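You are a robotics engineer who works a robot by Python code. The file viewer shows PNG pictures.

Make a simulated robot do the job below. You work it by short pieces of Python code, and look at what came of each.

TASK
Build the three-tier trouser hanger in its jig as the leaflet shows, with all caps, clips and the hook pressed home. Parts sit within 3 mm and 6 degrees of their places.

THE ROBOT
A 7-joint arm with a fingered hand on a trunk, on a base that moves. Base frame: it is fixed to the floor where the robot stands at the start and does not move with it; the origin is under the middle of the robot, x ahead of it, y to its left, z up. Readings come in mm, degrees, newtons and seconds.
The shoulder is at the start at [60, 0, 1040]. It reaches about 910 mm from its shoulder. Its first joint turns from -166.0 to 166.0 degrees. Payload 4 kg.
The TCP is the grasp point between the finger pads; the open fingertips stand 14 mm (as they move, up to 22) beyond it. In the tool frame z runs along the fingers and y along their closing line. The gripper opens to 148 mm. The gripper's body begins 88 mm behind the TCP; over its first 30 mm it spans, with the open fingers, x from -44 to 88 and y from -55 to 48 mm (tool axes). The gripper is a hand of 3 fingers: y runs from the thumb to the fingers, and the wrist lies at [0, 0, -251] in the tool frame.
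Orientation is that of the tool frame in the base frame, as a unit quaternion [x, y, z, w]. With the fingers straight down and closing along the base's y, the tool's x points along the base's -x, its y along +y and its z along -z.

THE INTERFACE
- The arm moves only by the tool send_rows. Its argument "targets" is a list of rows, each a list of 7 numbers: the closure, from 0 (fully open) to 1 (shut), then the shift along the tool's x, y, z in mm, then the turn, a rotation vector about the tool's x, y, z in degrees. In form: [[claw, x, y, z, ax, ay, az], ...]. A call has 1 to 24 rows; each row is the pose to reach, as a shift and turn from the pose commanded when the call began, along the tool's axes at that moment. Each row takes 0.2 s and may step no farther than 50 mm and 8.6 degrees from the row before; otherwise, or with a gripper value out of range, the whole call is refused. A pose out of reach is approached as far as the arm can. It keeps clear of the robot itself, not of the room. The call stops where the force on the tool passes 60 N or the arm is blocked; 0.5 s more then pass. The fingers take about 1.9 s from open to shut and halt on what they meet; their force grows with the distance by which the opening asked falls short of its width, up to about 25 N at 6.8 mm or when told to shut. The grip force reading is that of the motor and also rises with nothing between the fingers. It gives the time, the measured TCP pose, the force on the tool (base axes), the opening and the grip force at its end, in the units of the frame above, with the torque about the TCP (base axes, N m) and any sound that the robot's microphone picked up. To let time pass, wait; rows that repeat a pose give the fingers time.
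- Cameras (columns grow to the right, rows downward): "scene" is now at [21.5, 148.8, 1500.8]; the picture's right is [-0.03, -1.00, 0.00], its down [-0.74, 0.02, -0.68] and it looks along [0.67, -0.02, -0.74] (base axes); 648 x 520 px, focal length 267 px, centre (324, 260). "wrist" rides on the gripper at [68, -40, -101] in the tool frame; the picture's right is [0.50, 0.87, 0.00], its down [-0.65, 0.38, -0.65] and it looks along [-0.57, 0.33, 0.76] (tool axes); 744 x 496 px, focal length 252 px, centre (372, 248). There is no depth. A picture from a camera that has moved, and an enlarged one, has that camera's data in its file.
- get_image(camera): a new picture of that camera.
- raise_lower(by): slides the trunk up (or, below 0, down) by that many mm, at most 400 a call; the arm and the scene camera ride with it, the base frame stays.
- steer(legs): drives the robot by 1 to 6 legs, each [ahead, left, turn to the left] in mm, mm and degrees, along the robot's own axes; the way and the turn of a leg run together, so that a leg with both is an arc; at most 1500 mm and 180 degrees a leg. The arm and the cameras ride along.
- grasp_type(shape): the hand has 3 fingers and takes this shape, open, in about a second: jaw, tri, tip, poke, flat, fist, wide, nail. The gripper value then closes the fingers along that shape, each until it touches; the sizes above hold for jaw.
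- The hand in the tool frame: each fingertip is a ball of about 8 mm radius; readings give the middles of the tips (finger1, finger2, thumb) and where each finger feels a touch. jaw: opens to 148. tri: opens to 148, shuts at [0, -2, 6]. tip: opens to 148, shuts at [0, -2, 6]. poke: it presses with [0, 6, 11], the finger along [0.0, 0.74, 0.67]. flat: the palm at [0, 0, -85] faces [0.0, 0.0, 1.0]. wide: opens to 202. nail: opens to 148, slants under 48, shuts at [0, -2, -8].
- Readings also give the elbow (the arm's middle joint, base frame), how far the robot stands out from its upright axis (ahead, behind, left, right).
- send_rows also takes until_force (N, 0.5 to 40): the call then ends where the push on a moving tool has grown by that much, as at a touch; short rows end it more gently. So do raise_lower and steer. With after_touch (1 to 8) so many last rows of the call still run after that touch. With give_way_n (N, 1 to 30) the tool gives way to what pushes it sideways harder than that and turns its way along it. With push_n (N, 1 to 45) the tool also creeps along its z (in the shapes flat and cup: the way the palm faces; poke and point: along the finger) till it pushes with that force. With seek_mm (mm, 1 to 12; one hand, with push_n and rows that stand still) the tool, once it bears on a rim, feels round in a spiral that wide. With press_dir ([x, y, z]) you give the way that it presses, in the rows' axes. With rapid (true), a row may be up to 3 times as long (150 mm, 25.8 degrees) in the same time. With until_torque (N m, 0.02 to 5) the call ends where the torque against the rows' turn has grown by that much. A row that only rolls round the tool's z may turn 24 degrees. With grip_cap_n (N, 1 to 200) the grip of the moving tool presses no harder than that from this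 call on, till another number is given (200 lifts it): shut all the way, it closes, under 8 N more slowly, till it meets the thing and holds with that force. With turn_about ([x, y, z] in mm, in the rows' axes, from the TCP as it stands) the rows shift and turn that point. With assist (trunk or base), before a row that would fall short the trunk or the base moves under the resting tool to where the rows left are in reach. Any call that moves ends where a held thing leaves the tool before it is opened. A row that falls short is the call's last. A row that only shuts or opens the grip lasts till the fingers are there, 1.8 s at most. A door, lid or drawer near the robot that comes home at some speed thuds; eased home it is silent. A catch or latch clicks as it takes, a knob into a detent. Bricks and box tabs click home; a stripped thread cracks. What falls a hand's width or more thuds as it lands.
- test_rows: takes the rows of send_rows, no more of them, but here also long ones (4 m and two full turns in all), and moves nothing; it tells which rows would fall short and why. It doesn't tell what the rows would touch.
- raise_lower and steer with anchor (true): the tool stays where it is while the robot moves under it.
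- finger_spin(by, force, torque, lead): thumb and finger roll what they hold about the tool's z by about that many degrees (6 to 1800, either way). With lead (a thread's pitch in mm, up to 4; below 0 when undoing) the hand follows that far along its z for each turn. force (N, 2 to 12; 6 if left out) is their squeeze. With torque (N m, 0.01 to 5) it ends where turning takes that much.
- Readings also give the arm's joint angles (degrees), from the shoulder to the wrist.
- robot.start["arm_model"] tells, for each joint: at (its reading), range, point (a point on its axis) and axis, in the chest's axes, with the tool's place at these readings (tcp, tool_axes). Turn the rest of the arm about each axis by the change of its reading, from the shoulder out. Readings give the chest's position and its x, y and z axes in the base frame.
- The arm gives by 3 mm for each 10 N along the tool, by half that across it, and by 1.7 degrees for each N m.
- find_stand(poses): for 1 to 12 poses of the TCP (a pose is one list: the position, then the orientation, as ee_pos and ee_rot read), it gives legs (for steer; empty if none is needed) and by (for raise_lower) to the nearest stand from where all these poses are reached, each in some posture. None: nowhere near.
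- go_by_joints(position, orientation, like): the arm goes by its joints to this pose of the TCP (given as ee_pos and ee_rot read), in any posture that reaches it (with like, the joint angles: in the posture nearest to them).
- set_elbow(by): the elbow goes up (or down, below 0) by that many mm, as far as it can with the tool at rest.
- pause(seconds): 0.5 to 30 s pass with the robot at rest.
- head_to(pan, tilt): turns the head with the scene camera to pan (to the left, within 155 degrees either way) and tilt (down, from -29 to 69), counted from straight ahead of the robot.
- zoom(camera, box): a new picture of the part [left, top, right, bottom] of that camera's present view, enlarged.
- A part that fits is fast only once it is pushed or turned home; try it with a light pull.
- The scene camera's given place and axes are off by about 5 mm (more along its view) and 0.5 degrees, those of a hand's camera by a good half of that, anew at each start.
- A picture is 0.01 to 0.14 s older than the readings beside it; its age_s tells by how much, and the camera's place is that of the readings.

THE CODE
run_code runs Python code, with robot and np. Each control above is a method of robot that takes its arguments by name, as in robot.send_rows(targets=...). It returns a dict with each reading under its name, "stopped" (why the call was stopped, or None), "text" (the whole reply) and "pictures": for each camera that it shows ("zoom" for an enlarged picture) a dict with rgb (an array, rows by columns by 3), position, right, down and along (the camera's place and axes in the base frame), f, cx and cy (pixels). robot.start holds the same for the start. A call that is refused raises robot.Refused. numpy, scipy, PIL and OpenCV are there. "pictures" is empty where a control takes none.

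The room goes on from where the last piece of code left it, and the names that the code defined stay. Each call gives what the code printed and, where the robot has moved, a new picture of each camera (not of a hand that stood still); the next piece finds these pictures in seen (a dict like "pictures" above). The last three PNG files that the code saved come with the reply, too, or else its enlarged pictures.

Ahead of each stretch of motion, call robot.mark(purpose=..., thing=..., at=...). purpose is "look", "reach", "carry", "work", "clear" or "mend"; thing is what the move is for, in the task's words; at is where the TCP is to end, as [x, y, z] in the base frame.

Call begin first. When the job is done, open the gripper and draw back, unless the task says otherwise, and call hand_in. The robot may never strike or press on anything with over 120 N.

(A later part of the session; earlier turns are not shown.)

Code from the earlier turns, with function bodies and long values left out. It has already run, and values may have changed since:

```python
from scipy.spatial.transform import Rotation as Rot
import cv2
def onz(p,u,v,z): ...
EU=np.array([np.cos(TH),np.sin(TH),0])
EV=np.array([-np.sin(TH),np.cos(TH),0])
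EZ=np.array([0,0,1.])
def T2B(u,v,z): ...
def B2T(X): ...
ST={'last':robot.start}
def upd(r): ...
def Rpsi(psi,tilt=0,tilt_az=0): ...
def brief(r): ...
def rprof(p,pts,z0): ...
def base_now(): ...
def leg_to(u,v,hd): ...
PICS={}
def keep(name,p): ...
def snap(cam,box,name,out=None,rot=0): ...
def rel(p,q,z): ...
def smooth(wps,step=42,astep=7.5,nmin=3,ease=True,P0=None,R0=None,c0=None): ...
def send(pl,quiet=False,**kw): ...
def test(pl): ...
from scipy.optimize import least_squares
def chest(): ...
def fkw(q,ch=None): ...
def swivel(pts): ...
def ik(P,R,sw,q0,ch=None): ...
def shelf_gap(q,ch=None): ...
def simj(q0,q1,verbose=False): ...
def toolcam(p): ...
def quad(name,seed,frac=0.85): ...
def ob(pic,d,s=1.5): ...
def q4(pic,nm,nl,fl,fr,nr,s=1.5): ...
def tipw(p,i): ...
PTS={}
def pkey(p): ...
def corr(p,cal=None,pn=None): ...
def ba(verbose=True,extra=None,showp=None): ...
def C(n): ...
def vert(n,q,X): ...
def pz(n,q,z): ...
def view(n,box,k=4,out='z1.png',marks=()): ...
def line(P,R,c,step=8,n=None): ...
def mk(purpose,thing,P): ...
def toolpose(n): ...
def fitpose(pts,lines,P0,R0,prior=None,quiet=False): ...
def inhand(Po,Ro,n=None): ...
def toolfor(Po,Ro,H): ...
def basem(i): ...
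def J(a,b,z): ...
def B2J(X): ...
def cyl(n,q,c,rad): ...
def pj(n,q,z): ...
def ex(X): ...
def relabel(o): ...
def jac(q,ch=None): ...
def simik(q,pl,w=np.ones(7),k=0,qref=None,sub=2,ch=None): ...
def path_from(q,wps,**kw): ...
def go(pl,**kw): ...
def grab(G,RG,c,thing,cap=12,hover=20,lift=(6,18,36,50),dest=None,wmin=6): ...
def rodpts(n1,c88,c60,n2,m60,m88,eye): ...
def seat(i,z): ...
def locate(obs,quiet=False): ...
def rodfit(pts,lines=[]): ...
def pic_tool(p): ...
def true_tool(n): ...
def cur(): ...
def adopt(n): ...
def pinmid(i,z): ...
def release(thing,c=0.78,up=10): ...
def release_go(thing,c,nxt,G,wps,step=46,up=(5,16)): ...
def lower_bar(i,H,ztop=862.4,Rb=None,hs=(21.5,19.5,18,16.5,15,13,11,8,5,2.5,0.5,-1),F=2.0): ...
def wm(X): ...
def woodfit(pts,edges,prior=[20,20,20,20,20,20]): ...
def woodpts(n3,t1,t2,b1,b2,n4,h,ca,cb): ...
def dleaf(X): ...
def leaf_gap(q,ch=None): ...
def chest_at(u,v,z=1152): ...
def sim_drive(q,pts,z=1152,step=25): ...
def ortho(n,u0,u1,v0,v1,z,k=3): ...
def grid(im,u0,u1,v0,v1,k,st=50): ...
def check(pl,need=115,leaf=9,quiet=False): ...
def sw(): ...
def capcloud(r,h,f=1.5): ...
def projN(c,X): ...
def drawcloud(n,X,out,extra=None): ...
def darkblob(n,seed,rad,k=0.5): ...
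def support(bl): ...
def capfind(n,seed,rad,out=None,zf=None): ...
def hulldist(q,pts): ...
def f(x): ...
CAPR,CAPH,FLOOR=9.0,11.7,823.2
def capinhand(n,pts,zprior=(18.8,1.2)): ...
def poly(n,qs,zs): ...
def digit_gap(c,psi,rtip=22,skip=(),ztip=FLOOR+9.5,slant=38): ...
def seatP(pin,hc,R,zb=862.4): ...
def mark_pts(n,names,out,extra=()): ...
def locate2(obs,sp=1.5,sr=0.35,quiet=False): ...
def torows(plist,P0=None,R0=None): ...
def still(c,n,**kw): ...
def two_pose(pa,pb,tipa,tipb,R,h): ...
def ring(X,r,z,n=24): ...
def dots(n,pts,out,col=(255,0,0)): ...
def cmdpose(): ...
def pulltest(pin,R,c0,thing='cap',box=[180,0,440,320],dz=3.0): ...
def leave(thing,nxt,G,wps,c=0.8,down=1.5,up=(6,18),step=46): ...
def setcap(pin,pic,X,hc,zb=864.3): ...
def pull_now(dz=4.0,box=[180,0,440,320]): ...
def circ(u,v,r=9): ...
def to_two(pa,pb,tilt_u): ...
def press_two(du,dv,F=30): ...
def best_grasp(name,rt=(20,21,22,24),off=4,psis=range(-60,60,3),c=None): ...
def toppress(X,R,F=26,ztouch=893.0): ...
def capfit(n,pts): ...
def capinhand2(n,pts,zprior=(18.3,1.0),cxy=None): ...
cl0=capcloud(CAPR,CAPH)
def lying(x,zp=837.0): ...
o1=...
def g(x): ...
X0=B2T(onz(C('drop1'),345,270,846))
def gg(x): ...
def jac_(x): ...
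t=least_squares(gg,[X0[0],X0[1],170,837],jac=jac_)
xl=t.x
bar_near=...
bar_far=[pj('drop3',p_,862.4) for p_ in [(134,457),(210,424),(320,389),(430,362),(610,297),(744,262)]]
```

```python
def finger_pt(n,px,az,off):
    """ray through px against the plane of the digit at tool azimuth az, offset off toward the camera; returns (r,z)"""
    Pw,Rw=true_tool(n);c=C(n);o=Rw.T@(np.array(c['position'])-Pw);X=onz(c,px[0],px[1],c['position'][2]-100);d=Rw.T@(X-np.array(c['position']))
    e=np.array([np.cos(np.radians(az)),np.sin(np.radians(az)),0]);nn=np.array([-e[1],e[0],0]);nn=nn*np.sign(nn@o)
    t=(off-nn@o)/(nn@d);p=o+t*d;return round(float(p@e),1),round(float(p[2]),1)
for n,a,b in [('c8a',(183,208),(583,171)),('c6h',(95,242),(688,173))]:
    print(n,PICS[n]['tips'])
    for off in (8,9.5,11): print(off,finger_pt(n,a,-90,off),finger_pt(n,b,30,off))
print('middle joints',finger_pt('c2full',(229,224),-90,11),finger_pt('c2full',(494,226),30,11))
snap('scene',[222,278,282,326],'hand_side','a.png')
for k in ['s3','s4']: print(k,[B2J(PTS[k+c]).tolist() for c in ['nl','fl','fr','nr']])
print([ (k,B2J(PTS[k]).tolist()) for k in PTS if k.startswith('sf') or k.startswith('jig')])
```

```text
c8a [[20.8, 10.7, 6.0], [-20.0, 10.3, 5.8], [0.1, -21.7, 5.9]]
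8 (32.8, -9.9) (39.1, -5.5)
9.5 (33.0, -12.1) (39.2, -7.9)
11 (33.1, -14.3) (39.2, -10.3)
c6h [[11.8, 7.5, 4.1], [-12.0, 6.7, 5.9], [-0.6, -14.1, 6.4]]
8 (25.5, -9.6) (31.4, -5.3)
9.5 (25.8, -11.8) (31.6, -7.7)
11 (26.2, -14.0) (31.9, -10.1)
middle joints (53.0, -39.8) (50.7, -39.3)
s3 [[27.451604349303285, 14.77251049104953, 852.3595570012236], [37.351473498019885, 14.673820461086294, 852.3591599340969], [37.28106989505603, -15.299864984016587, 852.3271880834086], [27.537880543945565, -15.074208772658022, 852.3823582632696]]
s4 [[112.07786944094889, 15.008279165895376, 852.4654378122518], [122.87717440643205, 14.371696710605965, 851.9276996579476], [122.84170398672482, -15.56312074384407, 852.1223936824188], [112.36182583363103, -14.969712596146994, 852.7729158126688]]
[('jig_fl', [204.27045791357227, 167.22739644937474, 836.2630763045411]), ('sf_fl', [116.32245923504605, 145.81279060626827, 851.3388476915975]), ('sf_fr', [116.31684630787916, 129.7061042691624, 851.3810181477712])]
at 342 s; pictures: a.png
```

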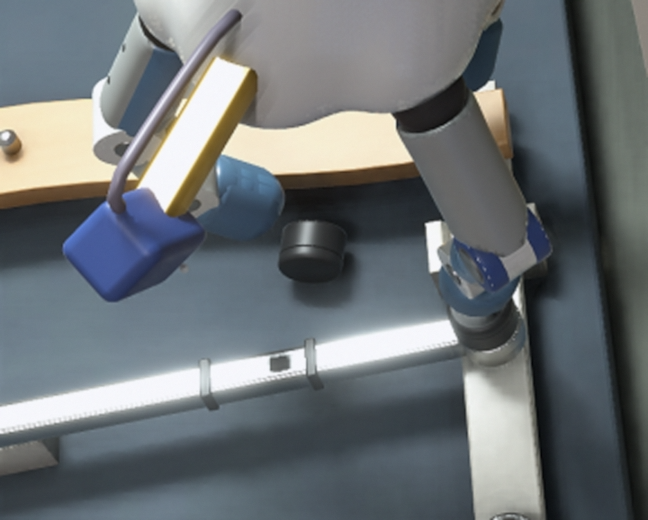

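```python
bn=np.array(bar_near)[:,:2];bf=np.array(bar_far)[:,:2]
JOB={'bar':(np.vstack([bn,bf[::-1]]),852.4,862.4),'rod':(np.array([[27.5,-129],[37.5,-129],[37.5,129],[27.5,129]]),852.4,862.4),
 'col1':(np.array([[26,-90],[39,-90],[39,-87],[26,-87]]),851,863.9),'col2':(np.array([[26,-62],[39,-62],[39,-59],[26,-59]]),851,863.9),
 'rail':(np.array([[-110,-149],[110,-149],[110,-129],[-110,-129]]),847,852.4),'cradle':(np.array([[57,-127],[74,-127],[74,-122],[57,-122]]),837,851.2),
 'capR2':(circ(33.4,-139.2,10),852,874.3),'pinR3':(circ(98.6,-139.1,3.2),852,869),'stud':(circ(118,-9,3.5),852,869.5)}
def jgap(Pj,rad):
    best=(1e9,None)
    for k,(pg,z0,z1) in JOB.items():
        d=-cv2.pointPolygonTest(pg.astype(np.float32),(float(Pj[0]),float(Pj[1])),True)
        g=np.hypot(max(d,0),max(0,Pj[2]-z1,z0-Pj[2]))-rad
        if g<best[0]: best=(g,k)
    return best
def digit_pts(r):
    """centre line of a digit in (radius,z,capsule radius)"""
    tip=np.array([r,5.5]);dj=np.array([r+13.5,-10]);mj=np.array([41+0.5*r,-40])
    return [(*(tip+(dj-tip)*t),9) for t in np.linspace(0,1,6)]+[(*(dj+(mj-dj)*t),9.5+2*t) for t in np.linspace(0.2,1,5)]
AZ={'f1':30,'f2':150,'th':270}
def b2j(P): 
    t=np.array([P@EU,P@EV,P[2]]);a=np.radians(0.55);d=t[:2]-[524.3,-216.8]
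    return np.array([d[0]*np.cos(a)+d[1]*np.sin(a),-d[0]*np.sin(a)+d[1]*np.cos(a),t[2]])
def hand_gaps(P,R,r):
    out={}
    for k,a in AZ.items():
        e=np.array([np.cos(np.radians(a)),np.sin(np.radians(a)),0])
        out[k]=min(jgap(b2j(P+R@(e*x+[0,0,z])),rad) for x,z,rad in digit_pts(r))
    return out
print(b2j(PTS['R2']),B2J(PTS['R2']))
capc=T2B(xl[0],xl[1],846.0);axo=-(np.cos(np.radians(xl[2]))*EU+np.sin(np.radians(xl[2]))*EV)  # toward the open end
def pinch_pose(psi,lam,s,h):
    R=Rpsi(psi,lam,psi+180);rc=np.sqrt(16.3**2-h**2)/0.866
    M=capc+axo*s+EZ*h;P=M-R@np.array([0,rc/2,5.5]);return P,R,rc
res=[]
for psi in (-20,-15,-10,-5):
  for lam in (0,5,10,15,20):
    for s in (-2,0,1.5,3):
      for h in (5,6,7,8,9):
        P,R,rc=pinch_pose(psi,lam,s,h);g=hand_gaps(P,R,rc+1.2)
        res.append((h,round(min(v[0] for v in g.values()),1),psi,lam,s,round(rc,1),{k:(round(v[0],1),v[1]) for k,v in g.items()}))
for h in (5,6,7,8,9):
    for o in sorted([x for x in res if x[0]==h],key=lambda x:-x[1])[:3]: print(str(o).replace('np.float64',''))
```

```text
[  33.4 -139.2  869. ] [  33.4 -139.2  869. ]
(5, (-3.6), -10, 10, 1.5, (17.9), {'f1': ((-3.6), 'bar'), 'f2': ((-1.0), 'bar'), 'th': ((-3.5), 'col1')})
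(5, (-3.6), -10, 15, 0, (17.9), {'f1': ((-3.6), 'bar'), 'f2': ((-1.3), 'bar'), 'th': ((-3.0), 'col1')})
(5, (-3.8), -10, 20, -2, (17.9), {'f1': ((-3.8), 'bar'), 'f2': ((-2.0), 'bar'), 'th': ((-2.7), 'col1')})
(6, (-2.9), -10, 20, -2, (17.5), {'f1': ((-2.9), 'bar'), 'f2': ((-1.3), 'bar'), 'th': ((-2.1), 'col1')})
(6, (-3.0), -10, 10, 1.5, (17.5), {'f1': ((-3.0), 'bar'), 'f2': ((-0.6), 'bar'), 'th': ((-2.8), 'col1')})
(6, (-3.2), -10, 15, 0, (17.5), {'f1': ((-3.2), 'bar'), 'f2': ((-0.7), 'bar'), 'th': ((-2.3), 'col1')})
(7, (-2.4), -10, 10, 1.5, (17.0), {'f1': ((-2.4), 'bar'), 'f2': ((-0.2), 'bar'), 'th': ((-2.0), 'col1')})
(7, (-2.4), -10, 20, -2, (17.0), {'f1': ((-2.4), 'bar'), 'f2': ((-0.6), 'bar'), 'th': ((-1.4), 'col1')})
(7, (-2.5), -5, 20, -2, (17.0), {'f1': ((-0.8), 'bar'), 'f2': ((-2.2), 'bar'), 'th': ((-2.5), 'col1')})
(8, (-1.8), -10, 10, 1.5, (16.4), {'f1': ((-1.8), 'bar'), 'f2': ((0.3), 'bar'), 'th': ((-1.2), 'col1')})
(8, (-1.8), -10, 15, -2, (16.4), {'f1': ((-0.5), 'bar'), 'f2': ((1.8), 'bar'), 'th': ((-1.8), 'col1')})
(8, (-1.8), -5, 20, -2, (16.4), {'f1': ((0.0), 'bar'), 'f2': ((-1.8), 'bar'), 'th': ((-1.5), 'col1')})
(9, (-1.0), -10, 15, -2, (15.7), {'f1': ((0.1), 'bar'), 'f2': ((2.2), 'bar'), 'th': ((-1.0), 'col1')})
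(9, (-1.2), -5, 10, 1.5, (15.7), {'f1': ((0.6), 'bar'), 'f2': ((-1.2), 'bar'), 'th': ((-1.1), 'col1')})
(9, (-1.2), -5, 15, 0, (15.7), {'f1': ((0.4), 'bar'), 'f2': ((-1.2), 'bar'), 'th': ((-0.3), 'col1')})
at 342 s; pictures: none, as the robot has not moved
```

```python
bn2=np.vstack([bn,[[99.3,15],[99,31],[97,49]]]);bf2=np.vstack([bf,[[128,15],[124,32],[121,50]]])
JOB['bar']=(np.vstack([bn2,bf2[::-1]]),852.4,862.4);JOB['s3']=(np.array([[27.5,-15.3],[37.4,-15.3],[37.4,14.8],[27.5,14.8]]),837,852.4)
def pinch_pose2(c,azc,psi,lam,s,h):
    ax=-(np.cos(np.radians(azc))*EU+np.sin(np.radians(azc))*EV)
    R=Rpsi(psi,lam,psi+180);rc=np.sqrt(16.3**2-h**2)/0.866
    M=c+ax*s+EZ*h;P=M-R@np.array([0,rc/2,5.5]);return P,R,rc
for b in (-70,-55,-45,-35,-25,-15):
    res=[]
    for a in np.arange(72,88,1.):
        for psi in (-10,-5,0):
            for lam in (0,5,10,15):
                P,R,rc=pinch_pose2(J(a,b,846.),180+psi,psi,lam,1.5,6);g=hand_gaps(P,R,rc+1.2)
                res.append((round(min(v[0] for v in g.values()),1),a,psi,lam))
    print(b,str(sorted(res,reverse=True)[:3]).replace('np.float64',''), 'upright:',str(max(x for x in res if x[3]==0)).replace('np.float64',''))
```

```text
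-70 [((-1.7), (72.0), -5, 15), ((-2.0), (73.0), -10, 15), ((-2.2), (74.0), -5, 10)] upright: ((-3.7), (79.0), -5, 0)
-55 [((-0.6), (73.0), -10, 15), ((-0.9), (73.0), -5, 15), ((-1.0), (74.0), -10, 15)] upright: ((-2.6), (81.0), -10, 0)
-45 [((-0.3), (74.0), -5, 15), ((-0.6), (76.0), -5, 10), ((-0.6), (73.0), -10, 15)] upright: ((-2.3), (81.0), -10, 0)
-35 [((-0.0), (74.0), -5, 15), ((-0.2), (77.0), -5, 10), ((-0.5), (75.0), -5, 15)] upright: ((-1.7), (82.0), -5, 0)
-25 [((-0.0), (74.0), -5, 15), ((-0.1), (77.0), 0, 10), ((-0.1), (74.0), 0, 15)] upright: ((-1.8), (82.0), 0, 0)
-15 [((0.6), (75.0), 0, 15), ((0.3), (78.0), 0, 10), ((0.1), (77.0), 0, 10)] upright: ((-1.1), (83.0), 0, 0)
at 342 s; pictures: none, as the robot has not moved
```

```python
def pinch_pose3(c,azc,psi,lam,s,h):
    ax=-(np.cos(np.radians(azc))*EU+np.sin(np.radians(azc))*EV)
    R=Rpsi(psi,lam,psi+180);rc=np.sqrt(16.3**2-h**2)/0.866
    M=c+ax*s+EZ*h;P=M-R@np.array([0,rc/2,5.5]);return P,R,rc
for (a,b) in ((73.5,-88.7),(76,-74),(78,-60),(82,-35)):
  for h in (3,5,7):
    res=[]
    for psi in (160,165,170,175,180):
        for lam in (25,30,35,40,45,50):
            for s in (-2,0,2,3.5):
                P,R,rc=pinch_pose3(J(a,b,846.),170,psi,lam,s,h);g=hand_gaps(P,R,rc+1.2);g2=hand_gaps(P,R,rc-2)
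                res.append((round(min(min(v[0] for v in g.values()),g2['th'][0]),1),psi,lam,s,{k:(round(v[0],1),v[1]) for k,v in g.items()}))
    print(a,b,h,str(sorted(res,key=lambda x:-x[0])[:1]).replace('np.float64',''))
```

```text
73.5 -88.7 3 [((-6.2), 170, 40, 3.5, {'f1': ((-6.2), 'rod'), 'f2': ((1.4), 'rod'), 'th': ((-3.8), 'bar')})]
73.5 -88.7 5 [((-4.6), 165, 40, 3.5, {'f1': ((-4.6), 'rod'), 'f2': ((3.0), 'bar'), 'th': ((-2.4), 'bar')})]
73.5 -88.7 7 [((-3.4), 165, 40, 3.5, {'f1': ((-3.4), 'rod'), 'f2': ((2.9), 'bar'), 'th': ((-1.2), 'bar')})]
76 -74 3 [((-5.6), 180, 45, 3.5, {'f1': ((-5.6), 'rod'), 'f2': ((-5.0), 'rod'), 'th': ((-1.9), 'bar')})]
76 -74 5 [((-4.0), 180, 45, 3.5, {'f1': ((-4.0), 'rod'), 'f2': ((-3.6), 'rod'), 'th': ((-0.5), 'bar')})]
76 -74 7 [((-2.4), 180, 45, 3.5, {'f1': ((-2.4), 'rod'), 'f2': ((-2.0), 'rod'), 'th': ((0.5), 'bar')})]
78 -60 3 [((-4.2), 180, 45, 3.5, {'f1': ((-4.2), 'rod'), 'f2': ((-4.1), 'rod'), 'th': ((-1.9), 'bar')})]
78 -60 5 [((-2.9), 180, 45, 3.5, {'f1': ((-2.9), 'rod'), 'f2': ((-2.3), 'rod'), 'th': ((-0.5), 'bar')})]
78 -60 7 [((-1.8), 180, 45, 3.5, {'f1': ((-1.4), 'rod'), 'f2': ((-1.0), 'rod'), 'th': ((0.5), 'bar')})]
82 -35 3 [((-4.2), 175, 45, 3.5, {'f1': ((-4.2), 'rod'), 'f2': ((-0.0), 'rod'), 'th': ((-1.9), 'bar')})]
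82 -35 5 [((-2.8), 175, 45, 3.5, {'f1': ((-2.4), 'rod'), 'f2': ((1.2), 'rod'), 'th': ((-0.5), 'bar')})]
82 -35 7 [((-1.8), 175, 45, 2, {'f1': ((-1.8), 'rod'), 'f2': ((1.6), 'rod'), 'th': ((0.5), 'bar')})]
at 342 s; pictures: none, as the robot has not moved
```

```python
def push_pose(tipJ,psi=-36,lam=16.5,tip=(-62,35.8,6)):
    R=Rpsi(psi,lam,psi+120)     # finger 2 lowest
    return J(*tipJ)-R@np.array(tip),R
Pp,Rp=push_pose((72,-106,851));print(B2T(Pp),{k:(round(float(v[0]),1),v[1]) for k,v in hand_gaps(Pp,Rp,71.6).items()})
print([B2J(Pp+Rp@np.array(t)) for t in [(62,35.8,6),(-62,35.8,6),(0,-71.6,6)]])
P,R=cur()
wps=[(0.4,(P+Pp)/2*[1,1,0]+EZ*908,Rpsi(-2,9,88)),(0.14,Pp+EZ*30,Rp)]
pl=smooth(wps,step=40)
print(check(pl))
for c_,P_,R_ in pl:
    r_=8+74*(1-c_);print(round(c_,2),[B2J(P_+R_@np.array([r_*np.cos(np.radians(a)),r_*np.sin(np.radians(a)),6])).round(0).tolist() for a in (30,150,270)])
check(smooth(wps+[(0.14,Pp,Rp),(0.14,Pp+EV*66-EZ*3,Rp)],step=40))
```

```text
[ 604.3 -255.5  877.1] {'f1': (16.4, 'bar'), 'f2': (-0.2, 'cradle'), 'th': (11.3, 'rod')}
[array([145.3, -10.8, 881.5]), array([  72., -106.,  851.]), array([ 22.1,   3.4, 881.5])]
rows 11 leaf gaps [192.  53.  36.  96.  68.] end swivel -18 end q [-14.  42.  27. 108. -13.  24.  81.] margins [150.  76. 111.  35. 129.  79.  91.] OK
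True
0.58 [[69.0, -77.0, 900.0], [99.0, -138.0, 895.0], [31.0, -134.0, 896.0]]
0.54 [[76.0, -66.0, 903.0], [100.0, -135.0, 896.0], [28.0, -121.0, 898.0]]
0.49 [[83.0, -55.0, 905.0], [100.0, -132.0, 897.0], [25.0, -108.0, 900.0]]
0.45 [[91.0, -46.0, 907.0], [99.0, -129.0, 896.0], [22.0, -94.0, 901.0]]
0.41 [[99.0, -37.0, 909.0], [97.0, -126.0, 895.0], [20.0, -80.0, 902.0]]
0.36 [[108.0, -29.0, 910.0], [94.0, -123.0, 893.0], [19.0, -64.0, 903.0]]
0.3 [[117.0, -23.0, 911.0], [91.0, -120.0, 890.0], [18.0, -48.0, 905.0]]
0.25 [[127.0, -17.0, 912.0], [86.0, -116.0, 888.0], [18.0, -32.0, 907.0]]
0.2 [[136.0, -13.0, 912.0], [80.0, -112.0, 885.0], [19.0, -15.0, 909.0]]
0.16 [[142.0, -11.0, 912.0], [75.0, -108.0, 882.0], [21.0, -3.0, 911.0]]
0.14 [[145.0, -11.0, 912.0], [72.0, -106.0, 881.0], [22.0, 3.0, 912.0]]
rows 14 leaf gaps [174.  49.  35.  96.  68.] end swivel -17 end q [-25.  50.  23.  97. -14.  24.  87.] margins [139.  68. 111.  35. 129.  79.  85.] OK
at 342 s; pictures: none, as the robot has not moved
```

```python
mk('mend','cap',Pp)
r=go(pl)
snap('wrist',[290,230,450,370],'push0')
P,R=true_tool('push0');tips=np.array(ST['last']['fingertips']);print([B2J(P+R@t) for t in tips])
dots('push0',list(lying(xl,837)[::3])+[PTS['df_fl'],PTS['df_nl'],PTS['R3']],'a.png')
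```

```text
rows 11 leaf gaps [192.  53.  36.  96.  68.] end swivel -18 end q [-14.  42.  27. 108. -13.  24.  81.] margins [150.  76. 111.  35. 129.  79.  91.] OK
t 345.1 stop: None | uvz [ 605.7 -252.6  907.7] psi -34.8 zax [ 1.4 16.4] | F [ 0.2 -0.5  0.3] Tq [0.03, 0.0, 0.01] w 124.1 g 0.1
   q [-13.4, 41.9, 27.8, 107.7, -13.0, 23.6, 80.8] elbow [ 471.  -510.8 1383.6] chest [ 173.6 -586.1 1154.2] tips [[61.0, 35.1, 6.3], [-62.8, 34.9, 7.3], [0.1, -71.4, 5.6]]
   > joints allow a turn about the tool's z of: [150.0, -290.0]
   > stops so far: 1
   swivel -18 leaf gaps [194.  64.  67. 201. 139.]
[array([143.7,  -9.7, 910.5]), array([  70.5, -104.4,  878.9]), array([ 21.8,   4.3, 911.7])]
at 345 s; pictures: scene, wrist, a.png
```

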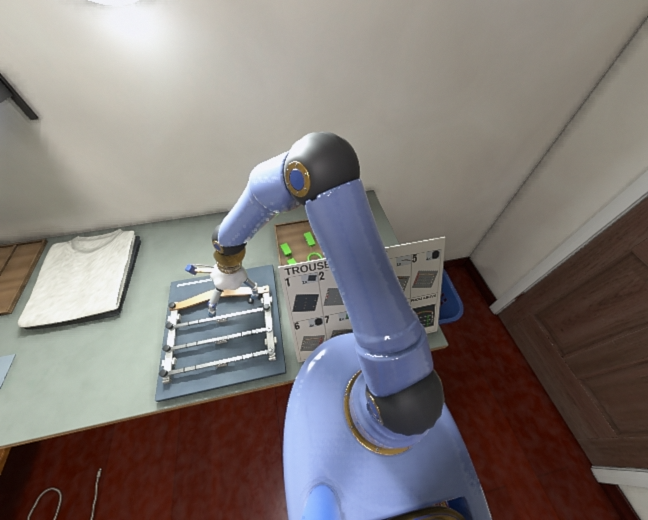

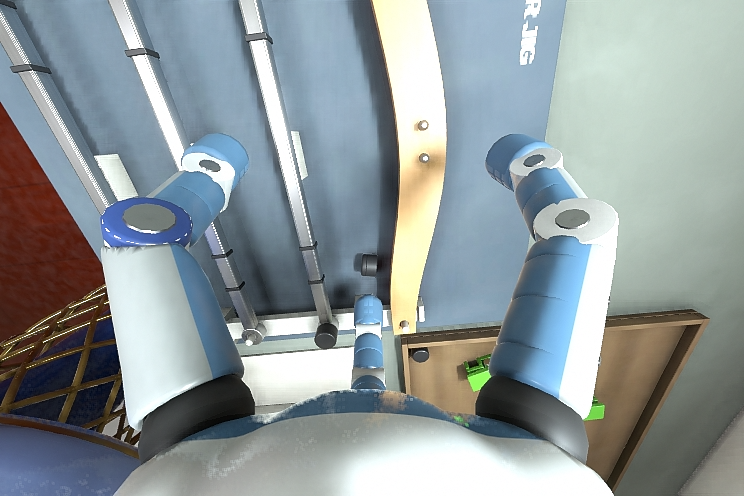

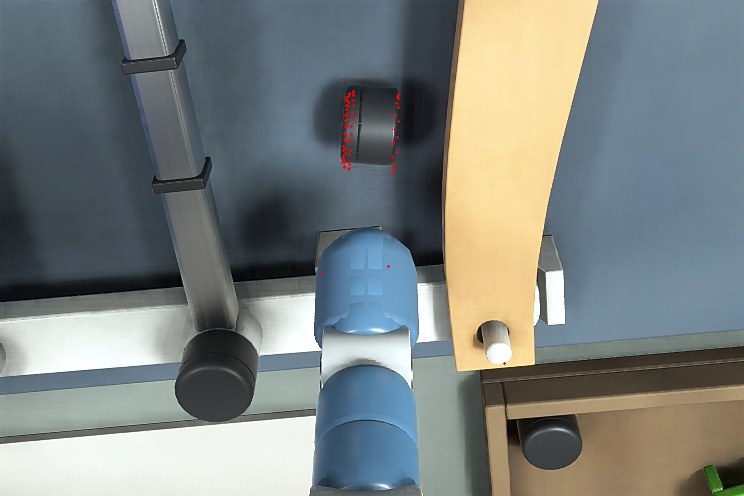

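```python
snap('wrist',[395,325,465,380],'c7_v3')
adopt('push0');P,R=cur();tip=np.array([-62,35.5,6.5]);T0=J(72.3,-105,850.8)-R@tip
r=send([(0.14,T0+EZ*h,R) for h in (22,15,9,4.5,1.5,0)],until_force=2.5)
if not r['stopped']:
    P,R=cur();print(B2J(P+R@tip))
    snap('wrist',[310,230,430,330],'push1','a.png')
    r=send([(0.14,J(72.4+0.07*d,-105+d,max(848.3,850.8-0.35*d))-R@tip,R) for d in (3,7,11,15,19,22)],until_force=2.5)
P,R=cur();print(B2J(P+R@tip))
snap('wrist',[310,230,430,330],'push2','b.png')
```

```text
t 346.8 stop: None | uvz [ 605.7 -255.   877.6] psi -34.6 zax [ 1.4 16.4] | F [-0.2 -0.7 -0.5] Tq [0.0, 0.02, 0.0] w 127.1 g 0.1
   q [-14.7, 45.4, 25.7, 107.4, -13.8, 20.3, 80.5] elbow [ 483.4 -499.9 1365.9] chest [ 173.7 -585.9 1154.2] tips [[61.0, 35.1, 6.3], [-62.1, 35.2, 5.7], [0.1, -71.4, 5.6]]
   > joints allow a turn about the tool's z of: [150.0, -300.0]
   > stops so far: 1
[  73.3 -105.3  850.9]
t 348.3 stop: None | uvz [ 607.1 -231.8  875. ] psi -34.8 zax [ 1.5 16.2] | F [ 0.2 -0.   0. ] Tq [-0.04, -0.01, -0.03] w 127.7 g 0.1
   q [-18.3, 46.9, 24.5, 104.1, -13.5, 21.3, 82.1] elbow [ 482.4 -485.7 1361.5] chest [ 173.6 -586.  1154.2] tips [[61.0, 35.1, 6.3], [-61.2, 36.1, 6.1], [0.1, -71.4, 5.6]]
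   > touch: [-, [-62.8, 42.1, 13.5], -]
   > joints allow a turn about the tool's z of: [150.0, -300.0]
   > stops so far: 1
[ 74.5 -83.4 849.5]
at 348 s; pictures: scene, wrist, a.png, b.png
```

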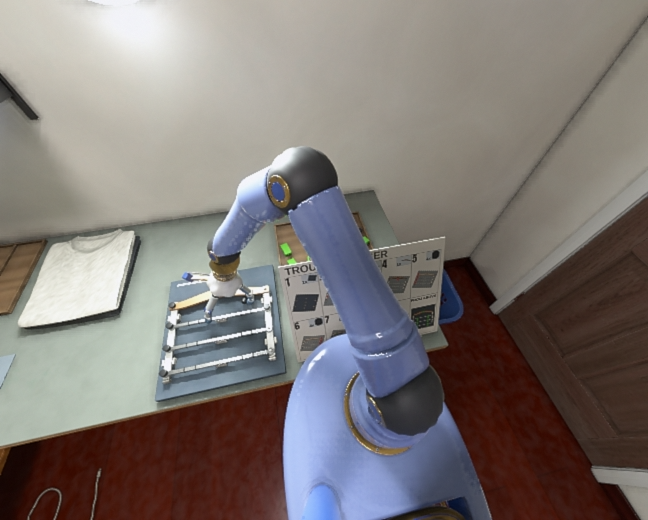

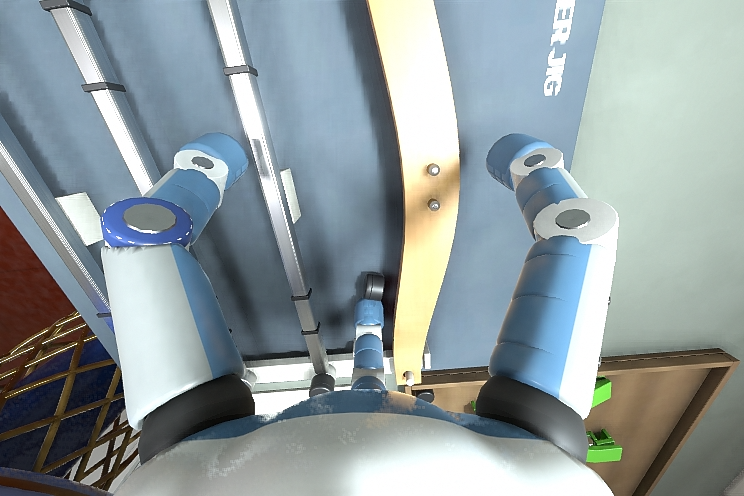

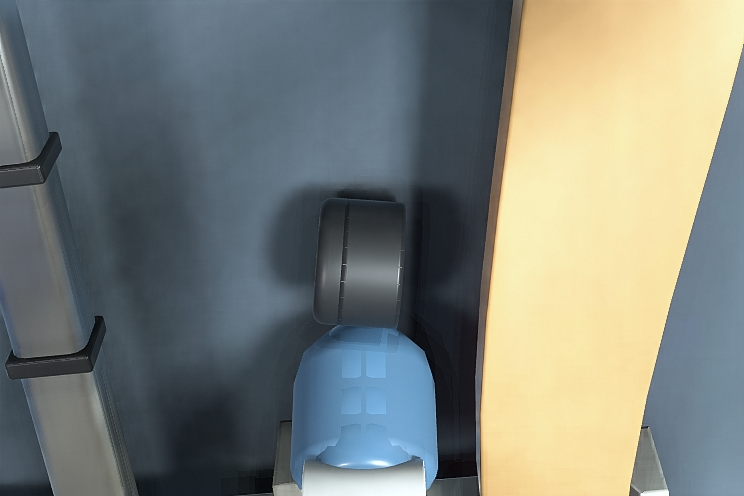

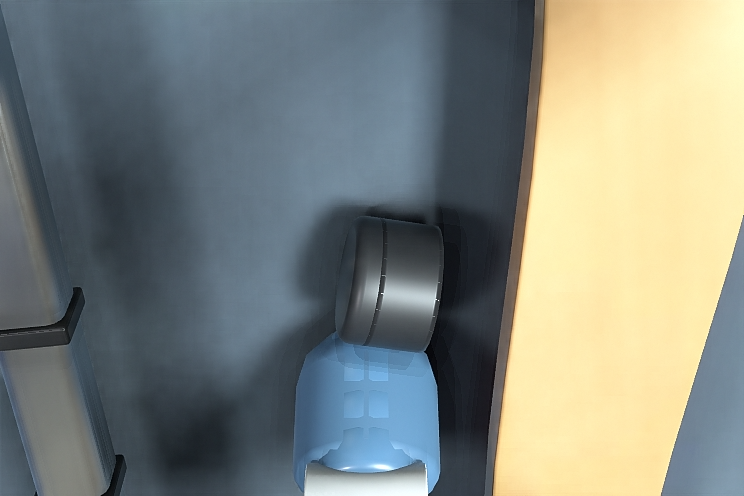

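```python
def fit_lying(n,pts,az0):
    pts=np.array(pts,float);X0=B2T(onz(C(n),*pts.mean(axis=0),846))
    def gg(x): return hulldist(projN(C(n),lying(x,837)),pts)
    def jac_(x): return np.column_stack([(gg(x+d)-gg(x-d))/0.1 for d in np.eye(3)*0.05])
    t=least_squares(gg,[X0[0],X0[1],az0],jac=jac_);print('lying cap, jig',B2J(T2B(t.x[0],t.x[1],846)),'az %.0f'%t.x[2],'res',t.fun);return t.x
x1=fit_lying('push1',[(324,200),(350,199),(400,203),(406,230),(403,290),(398,326),(360,326),(320,323),(314,300),(317,245)],170)
x2=fit_lying('push2',[(362,216),(390,219),(438,225),(444,255),(438,310),(425,351),(390,349),(345,343),(335,315),(342,255)],160)
for n in ('push1','push2'):
    P,R=true_tool(n);print(B2J(P+R@tip))
print([pj('push2',p_,862.4) for p_ in [(545,0),(535,130),(512,310),(497,490)]])
dots('push2',lying(x2,837)[::2],'a.png')
```

```text
lying cap, jig [ 74.5 -86.7 846. ] az 170 res [-0.8  0.8  1.4 -0.6 -1.  -0.4  1.6  0.4 -0.3 -1.1]
lying cap, jig [ 79.2 -69.2 846. ] az 161 res [-0.5  0.4 -3.1 -0.7 -3.1 -3.5  0.2 -2.5 -1.7 -4.9]
[  73.3 -105.4  850.9]
[ 74.2 -84.5 850.4]
[array([102.1, -22.7, 862.4]), array([100. , -39.1, 862.4]), array([ 95.6, -64.4, 862.4]), array([ 91.5, -93.7, 862.4])]
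at 348 s; pictures: a.png
```

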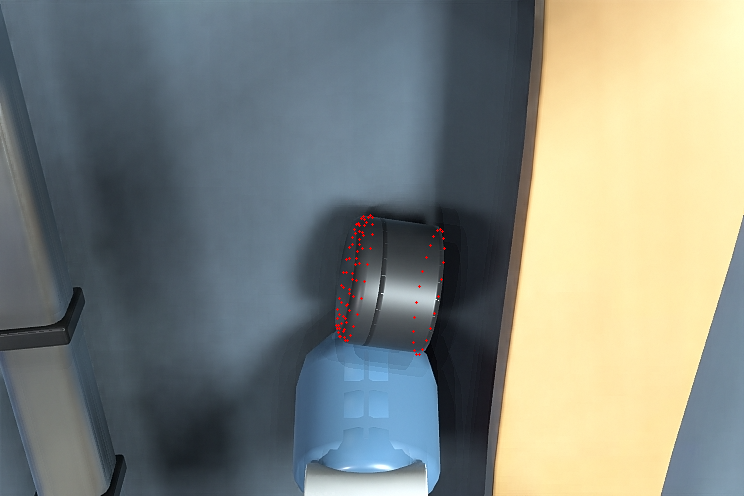

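```python
adopt('push2');P,R=cur()
r=send([(0.14,J(a,b,849.2)-R@tip,R) for a,b in ((77.5,-84.5),(80,-82.5),(81.6,-79),(82.8,-75.5),(83.6,-72))],until_force=2.5)
snap('wrist',[310,230,430,330],'push3','a.png');P,R=true_tool('push3');print(B2J(P+R@tip))
```

```text
t 349.8 stop: None | uvz [ 614.8 -220.3  873.7] psi -34.8 zax [ 1.4 16.2] | F [0.5 0.3 1.1] Tq [-0.09, 0.01, 0.06] w 127.1 g 0.1
   q [-19.6, 48.6, 24.1, 100.3, -13.3, 23.4, 82.3] elbow [ 487.9 -478.3 1347.7] chest [ 173.7 -586.1 1154.2] tips [[61.0, 35.1, 6.3], [-61.2, 36.1, 6.1], [0.1, -71.4, 5.6]]
   > touch: [-, [-66.2, 38.2, 13.9], -]
   > joints allow a turn about the tool's z of: [150.0, -290.0]
   > stops so far: 1
[ 83.7 -71.9 848.8]
at 350 s; pictures: scene, wrist, a.png
```

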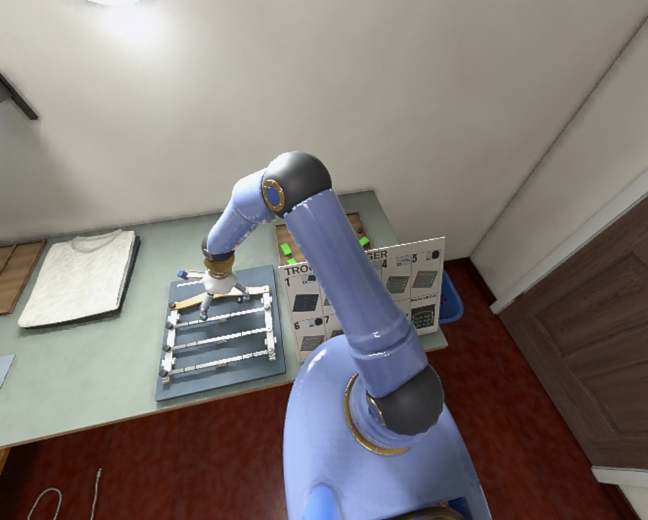

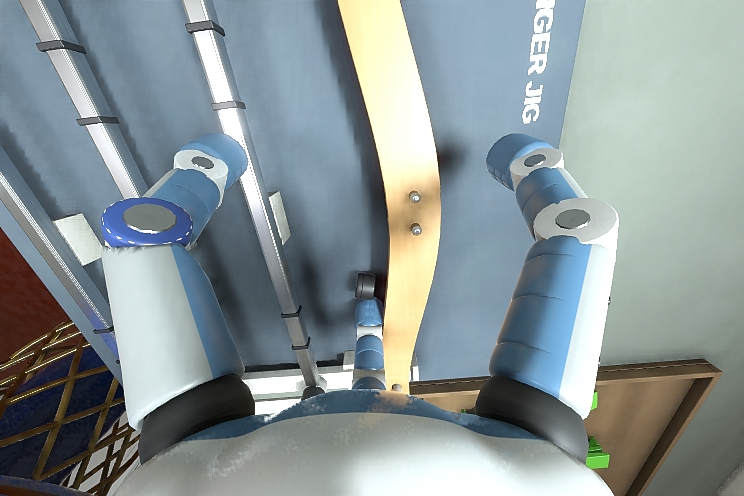

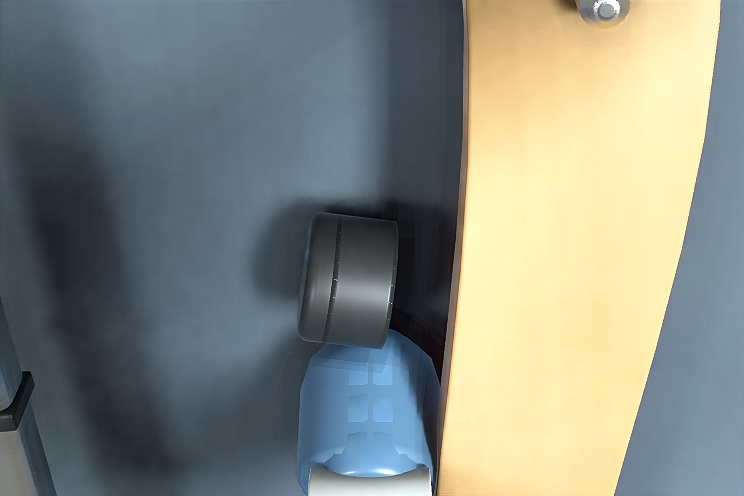

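```python
x3=fit_lying('push3',[(318,213),(345,215),(394,221),(399,250),(393,305),(383,348),(350,345),(305,339),(297,312),(304,250)],165)
snap('wrist',[225,130,455,400],'push4','a.png')
print([pj('push3',p_,862.4).round(1).tolist() for p_ in [(468,0),(467,130),(457,300),(448,400),(441,490)]])
```

```text
lying cap, jig [ 83.1 -54.3 846. ] az 164 res [-0.2  1.2 -0.6 -0.4 -1.6 -2.3  1.  -0.1 -0.9 -3.4]
[[102.9, -8.4, 862.4], [101.5, -24.6, 862.4], [98.3, -48.3, 862.4], [95.8, -63.7, 862.4], [93.5, -78.7, 862.4]]
at 350 s; pictures: a.png
```

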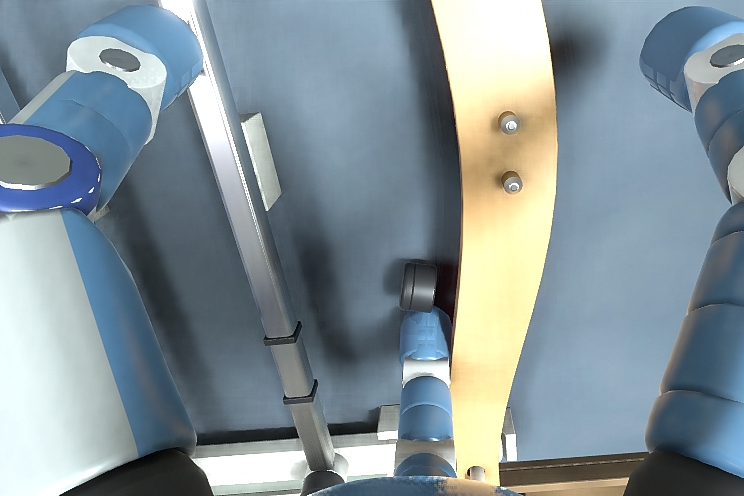

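```python
print('rod far top edge',[pj('push4',p_,861.9).round(1).tolist() for p_ in [(219,113),(252,213),(287,325),(322,452)]])
print('rod near top edge',[pj('push4',p_,861.9).round(1).tolist() for p_ in [(191,100),(228,213),(266,325),(305,460)]])
print('s3',[pj('push4',p_,837).round(1).tolist() for p_ in [(261,113),(281,193)]],'studs',[pj('push4',p_,869.4).round(1).tolist() for p_ in [(511,125),(513,185)]])
print('bar near',[pj('push4',p_,862.4).round(1).tolist() for p_ in [(436,0),(452,80),(461,160),(462,240),(456,330)]])
snap('wrist',[255,150,335,330],'push5','a.png')
```

```text
rod far top edge [[35.4, 20.5, 861.9], [36.4, -11.1, 861.9], [37.0, -54.7, 861.9], [36.1, -119.0, 861.9]]
rod near top edge [[28.6, 24.9, 861.9], [28.9, -10.3, 861.9], [29.7, -53.9, 861.9], [28.1, -122.9, 861.9]]
s3 [[37.7, 15.0, 837.0], [37.3, -14.3, 837.0]] studs [[117.1, 9.8, 869.4], [117.0, -7.7, 869.4]]
bar near [[100.2, 42.7, 862.4], [102.4, 22.3, 862.4], [103.0, -0.9, 862.4], [101.1, -27.5, 862.4], [96.1, -62.9, 862.4]]
at 350 s; pictures: a.png
```

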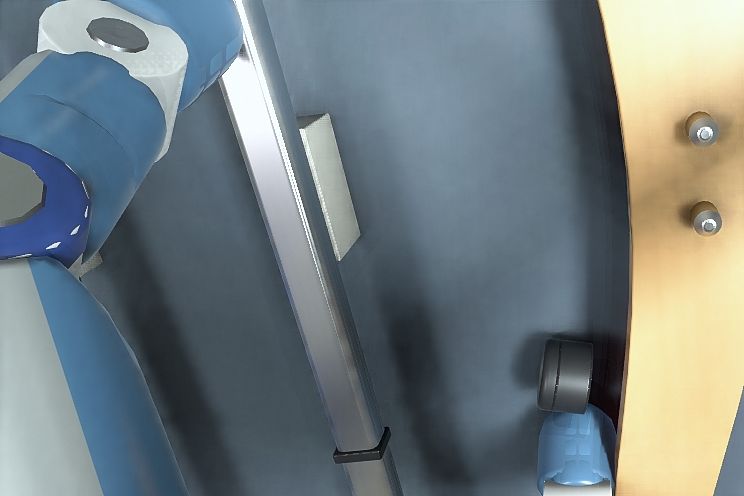

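```python
bn2=np.array([[88,-148],[88,-129],[89.3,-111],[91.2,-93.7],[93.2,-78.7],[95.6,-63.3],[98,-48.3],[100.8,-27.5],[102.5,-8.4],[102.7,0],[102.1,22.3],[99.9,42.7]])
JOB['bar']=(np.vstack([bn2,bf2[::-1]]),852.4,862.2);JOB['rod']=(np.array([[28,-129],[37.4,-129],[37.4,129],[28,129]]),852.4,862.0)
def digit_pts(r):
    tip=np.array([r,5.5]);dj=np.array([r+13.5,-10]);mj=np.array([41+0.5*r,-40])
    return [(*(tip+(dj-tip)*t),9.3) for t in np.linspace(0,1,8)]+[(*(dj+(mj-dj)*t),9.5+2*t) for t in np.linspace(0.2,1,5)]
for (a,b,az) in ((83.1,-54.3,164),(87,-40,164),(80,-35,180),(78,-20,180)):
  for h in (4,6,7.5):
    res=[]
    for dpsi in (-5,0,5,10,15):
        for lam in (-5,0,5,10,15):
            for s in (-3.5,-2,-0.5,1,2.5):
                psi=az-180+dpsi
                P,R,rc=pinch_pose2(J(a,b,846.),az,psi,lam,s,h);g=hand_gaps(P,R,rc+1.2)
                res.append((round(min(v[0] for v in g.values()),1),psi,lam,s,{k:(round(v[0],1),v[1]) for k,v in g.items()}))
    print(a,b,h,str(sorted(res,key=lambda x:-x[0])[:2]).replace('np.float64',''))
```

```text
83.1 -54.3 4 [((-2.7), -6, 5, -2, {'f1': ((-1.1), 'bar'), 'f2': ((-2.7), 'bar'), 'th': ((-2.3), 'rod')}), ((-2.8), -6, 10, -3.5, {'f1': ((-1.1), 'bar'), 'f2': ((-2.8), 'bar'), 'th': ((-0.5), 'rod')})]
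83.1 -54.3 6 [((-1.0), -11, 5, -3.5, {'f1': ((-1.0), 'bar'), 'f2': ((1.7), 'bar'), 'th': ((-1.0), 'rod')}), ((-1.4), -6, 5, -3.5, {'f1': ((1.1), 'bar'), 'f2': ((-0.5), 'bar'), 'th': ((-1.4), 'rod')})]
83.1 -54.3 7.5 [((0.3), -6, 5, -3.5, {'f1': ((1.8), 'bar'), 'f2': ((0.3), 'bar'), 'th': ((0.3), 'rod')}), ((-0.2), -11, 5, -3.5, {'f1': ((-0.2), 'bar'), 'f2': ((2.3), 'bar'), 'th': ((0.7), 'rod')})]
87 -40 4 [((-2.8), -6, 0, -2, {'f1': ((-2.0), 'bar'), 'f2': ((-2.8), 'bar'), 'th': ((-2.5), 'rod')}), ((-3.0), -6, 5, -3.5, {'f1': ((-2.1), 'bar'), 'f2': ((-3.0), 'bar'), 'th': ((-0.3), 'rod')})]
87 -40 6 [((-1.5), -6, 0, -3.5, {'f1': ((0.2), 'bar'), 'f2': ((-0.6), 'bar'), 'th': ((-1.5), 'rod')}), ((-1.9), -11, 0, -3.5, {'f1': ((-1.9), 'bar'), 'f2': ((1.6), 'bar'), 'th': ((-1.1), 'rod')})]
87 -40 7.5 [((0.0), -6, 0, -3.5, {'f1': ((0.8), 'bar'), 'f2': ((0.0), 'bar'), 'th': ((0.4), 'rod')}), ((-1.1), -11, 0, -3.5, {'f1': ((-1.1), 'bar'), 'f2': ((2.0), 'bar'), 'th': ((0.8), 'rod')})]
80 -35 4 [((-0.7), -5, 10, -0.5, {'f1': ((0.5), 'bar'), 'f2': ((-0.5), 'bar'), 'th': ((-0.7), 'rod')}), ((-0.8), -5, 15, -3.5, {'f1': ((0.8), 'bar'), 'f2': ((-0.5), 'bar'), 'th': ((-0.8), 'rod')})]
80 -35 6 [((0.9), -5, 15, -3.5, {'f1': ((2.1), 'bar'), 'f2': ((0.9), 'bar'), 'th': ((0.9), 'rod')}), ((0.2), -5, 10, -0.5, {'f1': ((1.8), 'bar'), 'f2': ((0.2), 'bar'), 'th': ((1.1), 'rod')})]
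80 -35 7.5 [((2.1), -5, 15, -3.5, {'f1': ((3.1), 'bar'), 'f2': ((2.1), 'bar'), 'th': ((2.5), 'rod')}), ((1.4), -5, 10, -2, {'f1': ((3.7), 'bar'), 'f2': ((2.2), 'bar'), 'th': ((1.4), 'rod')})]
78 -20 4 [((-0.1), -5, 15, -0.5, {'f1': ((-0.1), 'bar'), 'f2': ((0.6), 'bar'), 'th': ((0.1), 'rod')}), ((-0.3), -5, 10, 2.5, {'f1': ((-0.3), 'bar'), 'f2': ((0.3), 'bar'), 'th': ((0.1), 'rod')})]
78 -20 6 [((1.3), -5, 15, -0.5, {'f1': ((1.3), 'bar'), 'f2': ((1.8), 'bar'), 'th': ((1.8), 'rod')}), ((0.9), -5, 10, 2.5, {'f1': ((0.9), 'bar'), 'f2': ((1.5), 'bar'), 'th': ((2.0), 'rod')})]
78 -20 7.5 [((2.4), -5, 15, -0.5, {'f1': ((2.4), 'bar'), 'f2': ((2.9), 'bar'), 'th': ((3.3), 'rod')}), ((2.3), -5, 10, 1, {'f1': ((2.9), 'bar'), 'f2': ((3.5), 'bar'), 'th': ((2.3), 'rod')})]
at 350 s; pictures: none, as the robot has not moved
```

```python
adopt('push3');P,R=cur()
Pg,Rg,rc=pinch_pose2(J(83.1,-54.3,846.),164,-8.5,5,-1.5,7);print(B2T(Pg),rc,{k:(round(float(v[0]),1),v[1]) for k,v in hand_gaps(Pg,Rg,rc+1.2).items()})
mk('mend','cap',Pg)
pre=[(0.14,P-EV*1.5-EU*1.5+EZ*3,R),(0.14,P-EV*2-EU*2+EZ*14,R),(0.16,P-EV*2-EU*2+EZ*30,R)]
Rm=Rot.from_matrix([R,Rg]).mean().as_matrix()
rest=smooth([(0.5,(P+Pg)/2*[1,1,0]+EZ*903,Rm),(0.857,Pg+EZ*30,Rg)],step=30,astep=6,P0=pre[-1][1],R0=R,c0=0.16,nmin=9)
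for c_,P_,R_ in pre+rest:
    r_=7.7+73.5*(1-c_);print(round(c_,2),min((round(float(v[0]),1),v[1]) for v in hand_gaps(P_,R_,r_).values()),end='; ')
r=go(pre+rest)
snap('wrist',[300,130,440,270],'pin0','a.png')
```

```text
[ 598.6 -268.7  859.2] 16.99814551554934 {'f1': (-1.2, 'bar'), 'f2': (-0.7, 'bar'), 'th': (1.5, 'rod')}
0.14 (1.7, 'bar'); 0.14 (2.7, 'bar'); 0.16 (12.4, 'bar'); 0.2 (13.3, 'bar'); 0.29 (15.4, 'bar'); 0.38 (17.4, 'bar'); 0.47 (19.2, 'bar'); 0.57 (19.4, 'stud'); 0.66 (18.7, 'stud'); 0.75 (17.9, 'bar'); 0.82 (16.4, 'bar'); 0.86 (16.0, 'bar'); rows 12 leaf gaps [175.  64.  90. 208. 158.] end swivel -20 end q [-20.  49.  27.  95. -23.  45.  64.] margins [144.  69. 120.  46. 141.  70.  90.] OK
t 352.6 stop: None | uvz [ 598.5 -266.9  887.1] psi -8.6 zax [-4.7  1.1] | F [ 0.1 -0.1  0.1] Tq [-0.02, 0.0, 0.03] w 23.8 g 0.0
   q [-19.2, 48.6, 27.3, 95.6, -23.7, 44.8, 65.4] elbow [ 484.6 -476.1 1351.6] chest [ 173.7 -586.1 1153.6] tips [[11.6, 6.8, 4.0], [-10.8, 6.9, 4.6], [-0.4, -19.0, 4.8]]
   > joints allow a turn about the tool's z of: [170.0, -260.0]
   > stops so far: 1
   swivel -20 leaf gaps [174.  87. 110. 208. 159.]
at 353 s; pictures: scene, wrist, a.png
```

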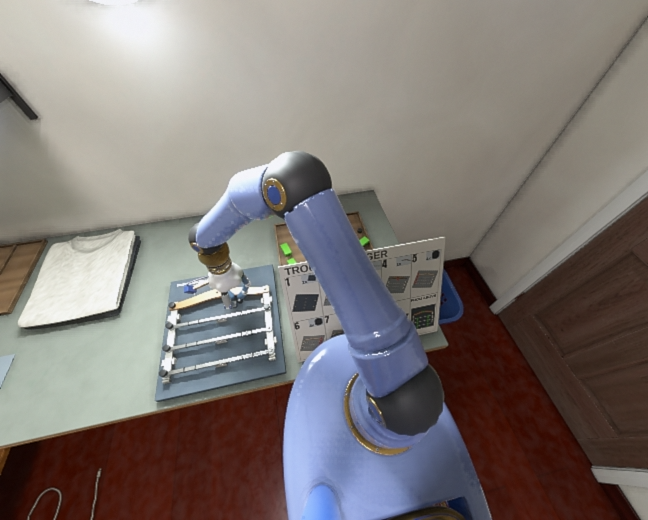

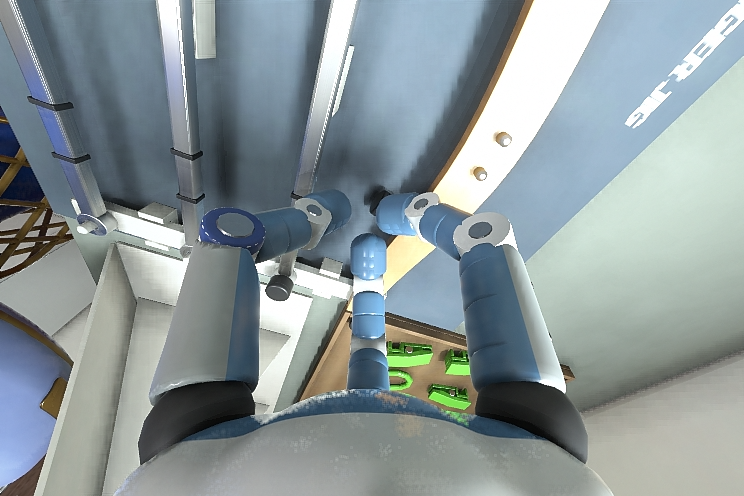

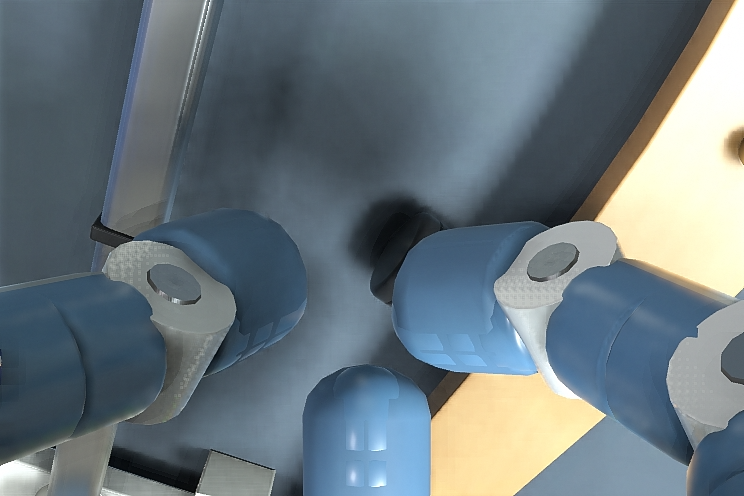

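```python
r=upd(robot.pause(seconds=0.5));brief(r)
snap('wrist',[340,160,420,240],'pin1','a.png')
snap('wrist',[440,110,540,200],'pin2','b.png')
```

```text
t 353.1 stop: None | uvz [ 598.5 -266.7  887.2] psi -8.8 zax [-4.7  1.1] | F [-0.2  0.1  0.1] Tq [0.01, 0.01, -0.02] w 18.9 g 0.0
   q [-19.3, 48.6, 27.3, 95.6, -23.6, 44.8, 65.4] elbow [ 484.6 -476.1 1351.6] chest [ 173.7 -586.  1153.6] tips [[11.6, 6.8, 4.0], [-11.9, 7.4, 4.9], [-0.3, -16.8, 5.7]]
   > mean force: [-0.15, -0.44, 0.05]
   > stops so far: 1
at 353 s; pictures: scene, wrist, a.png, b.png
```

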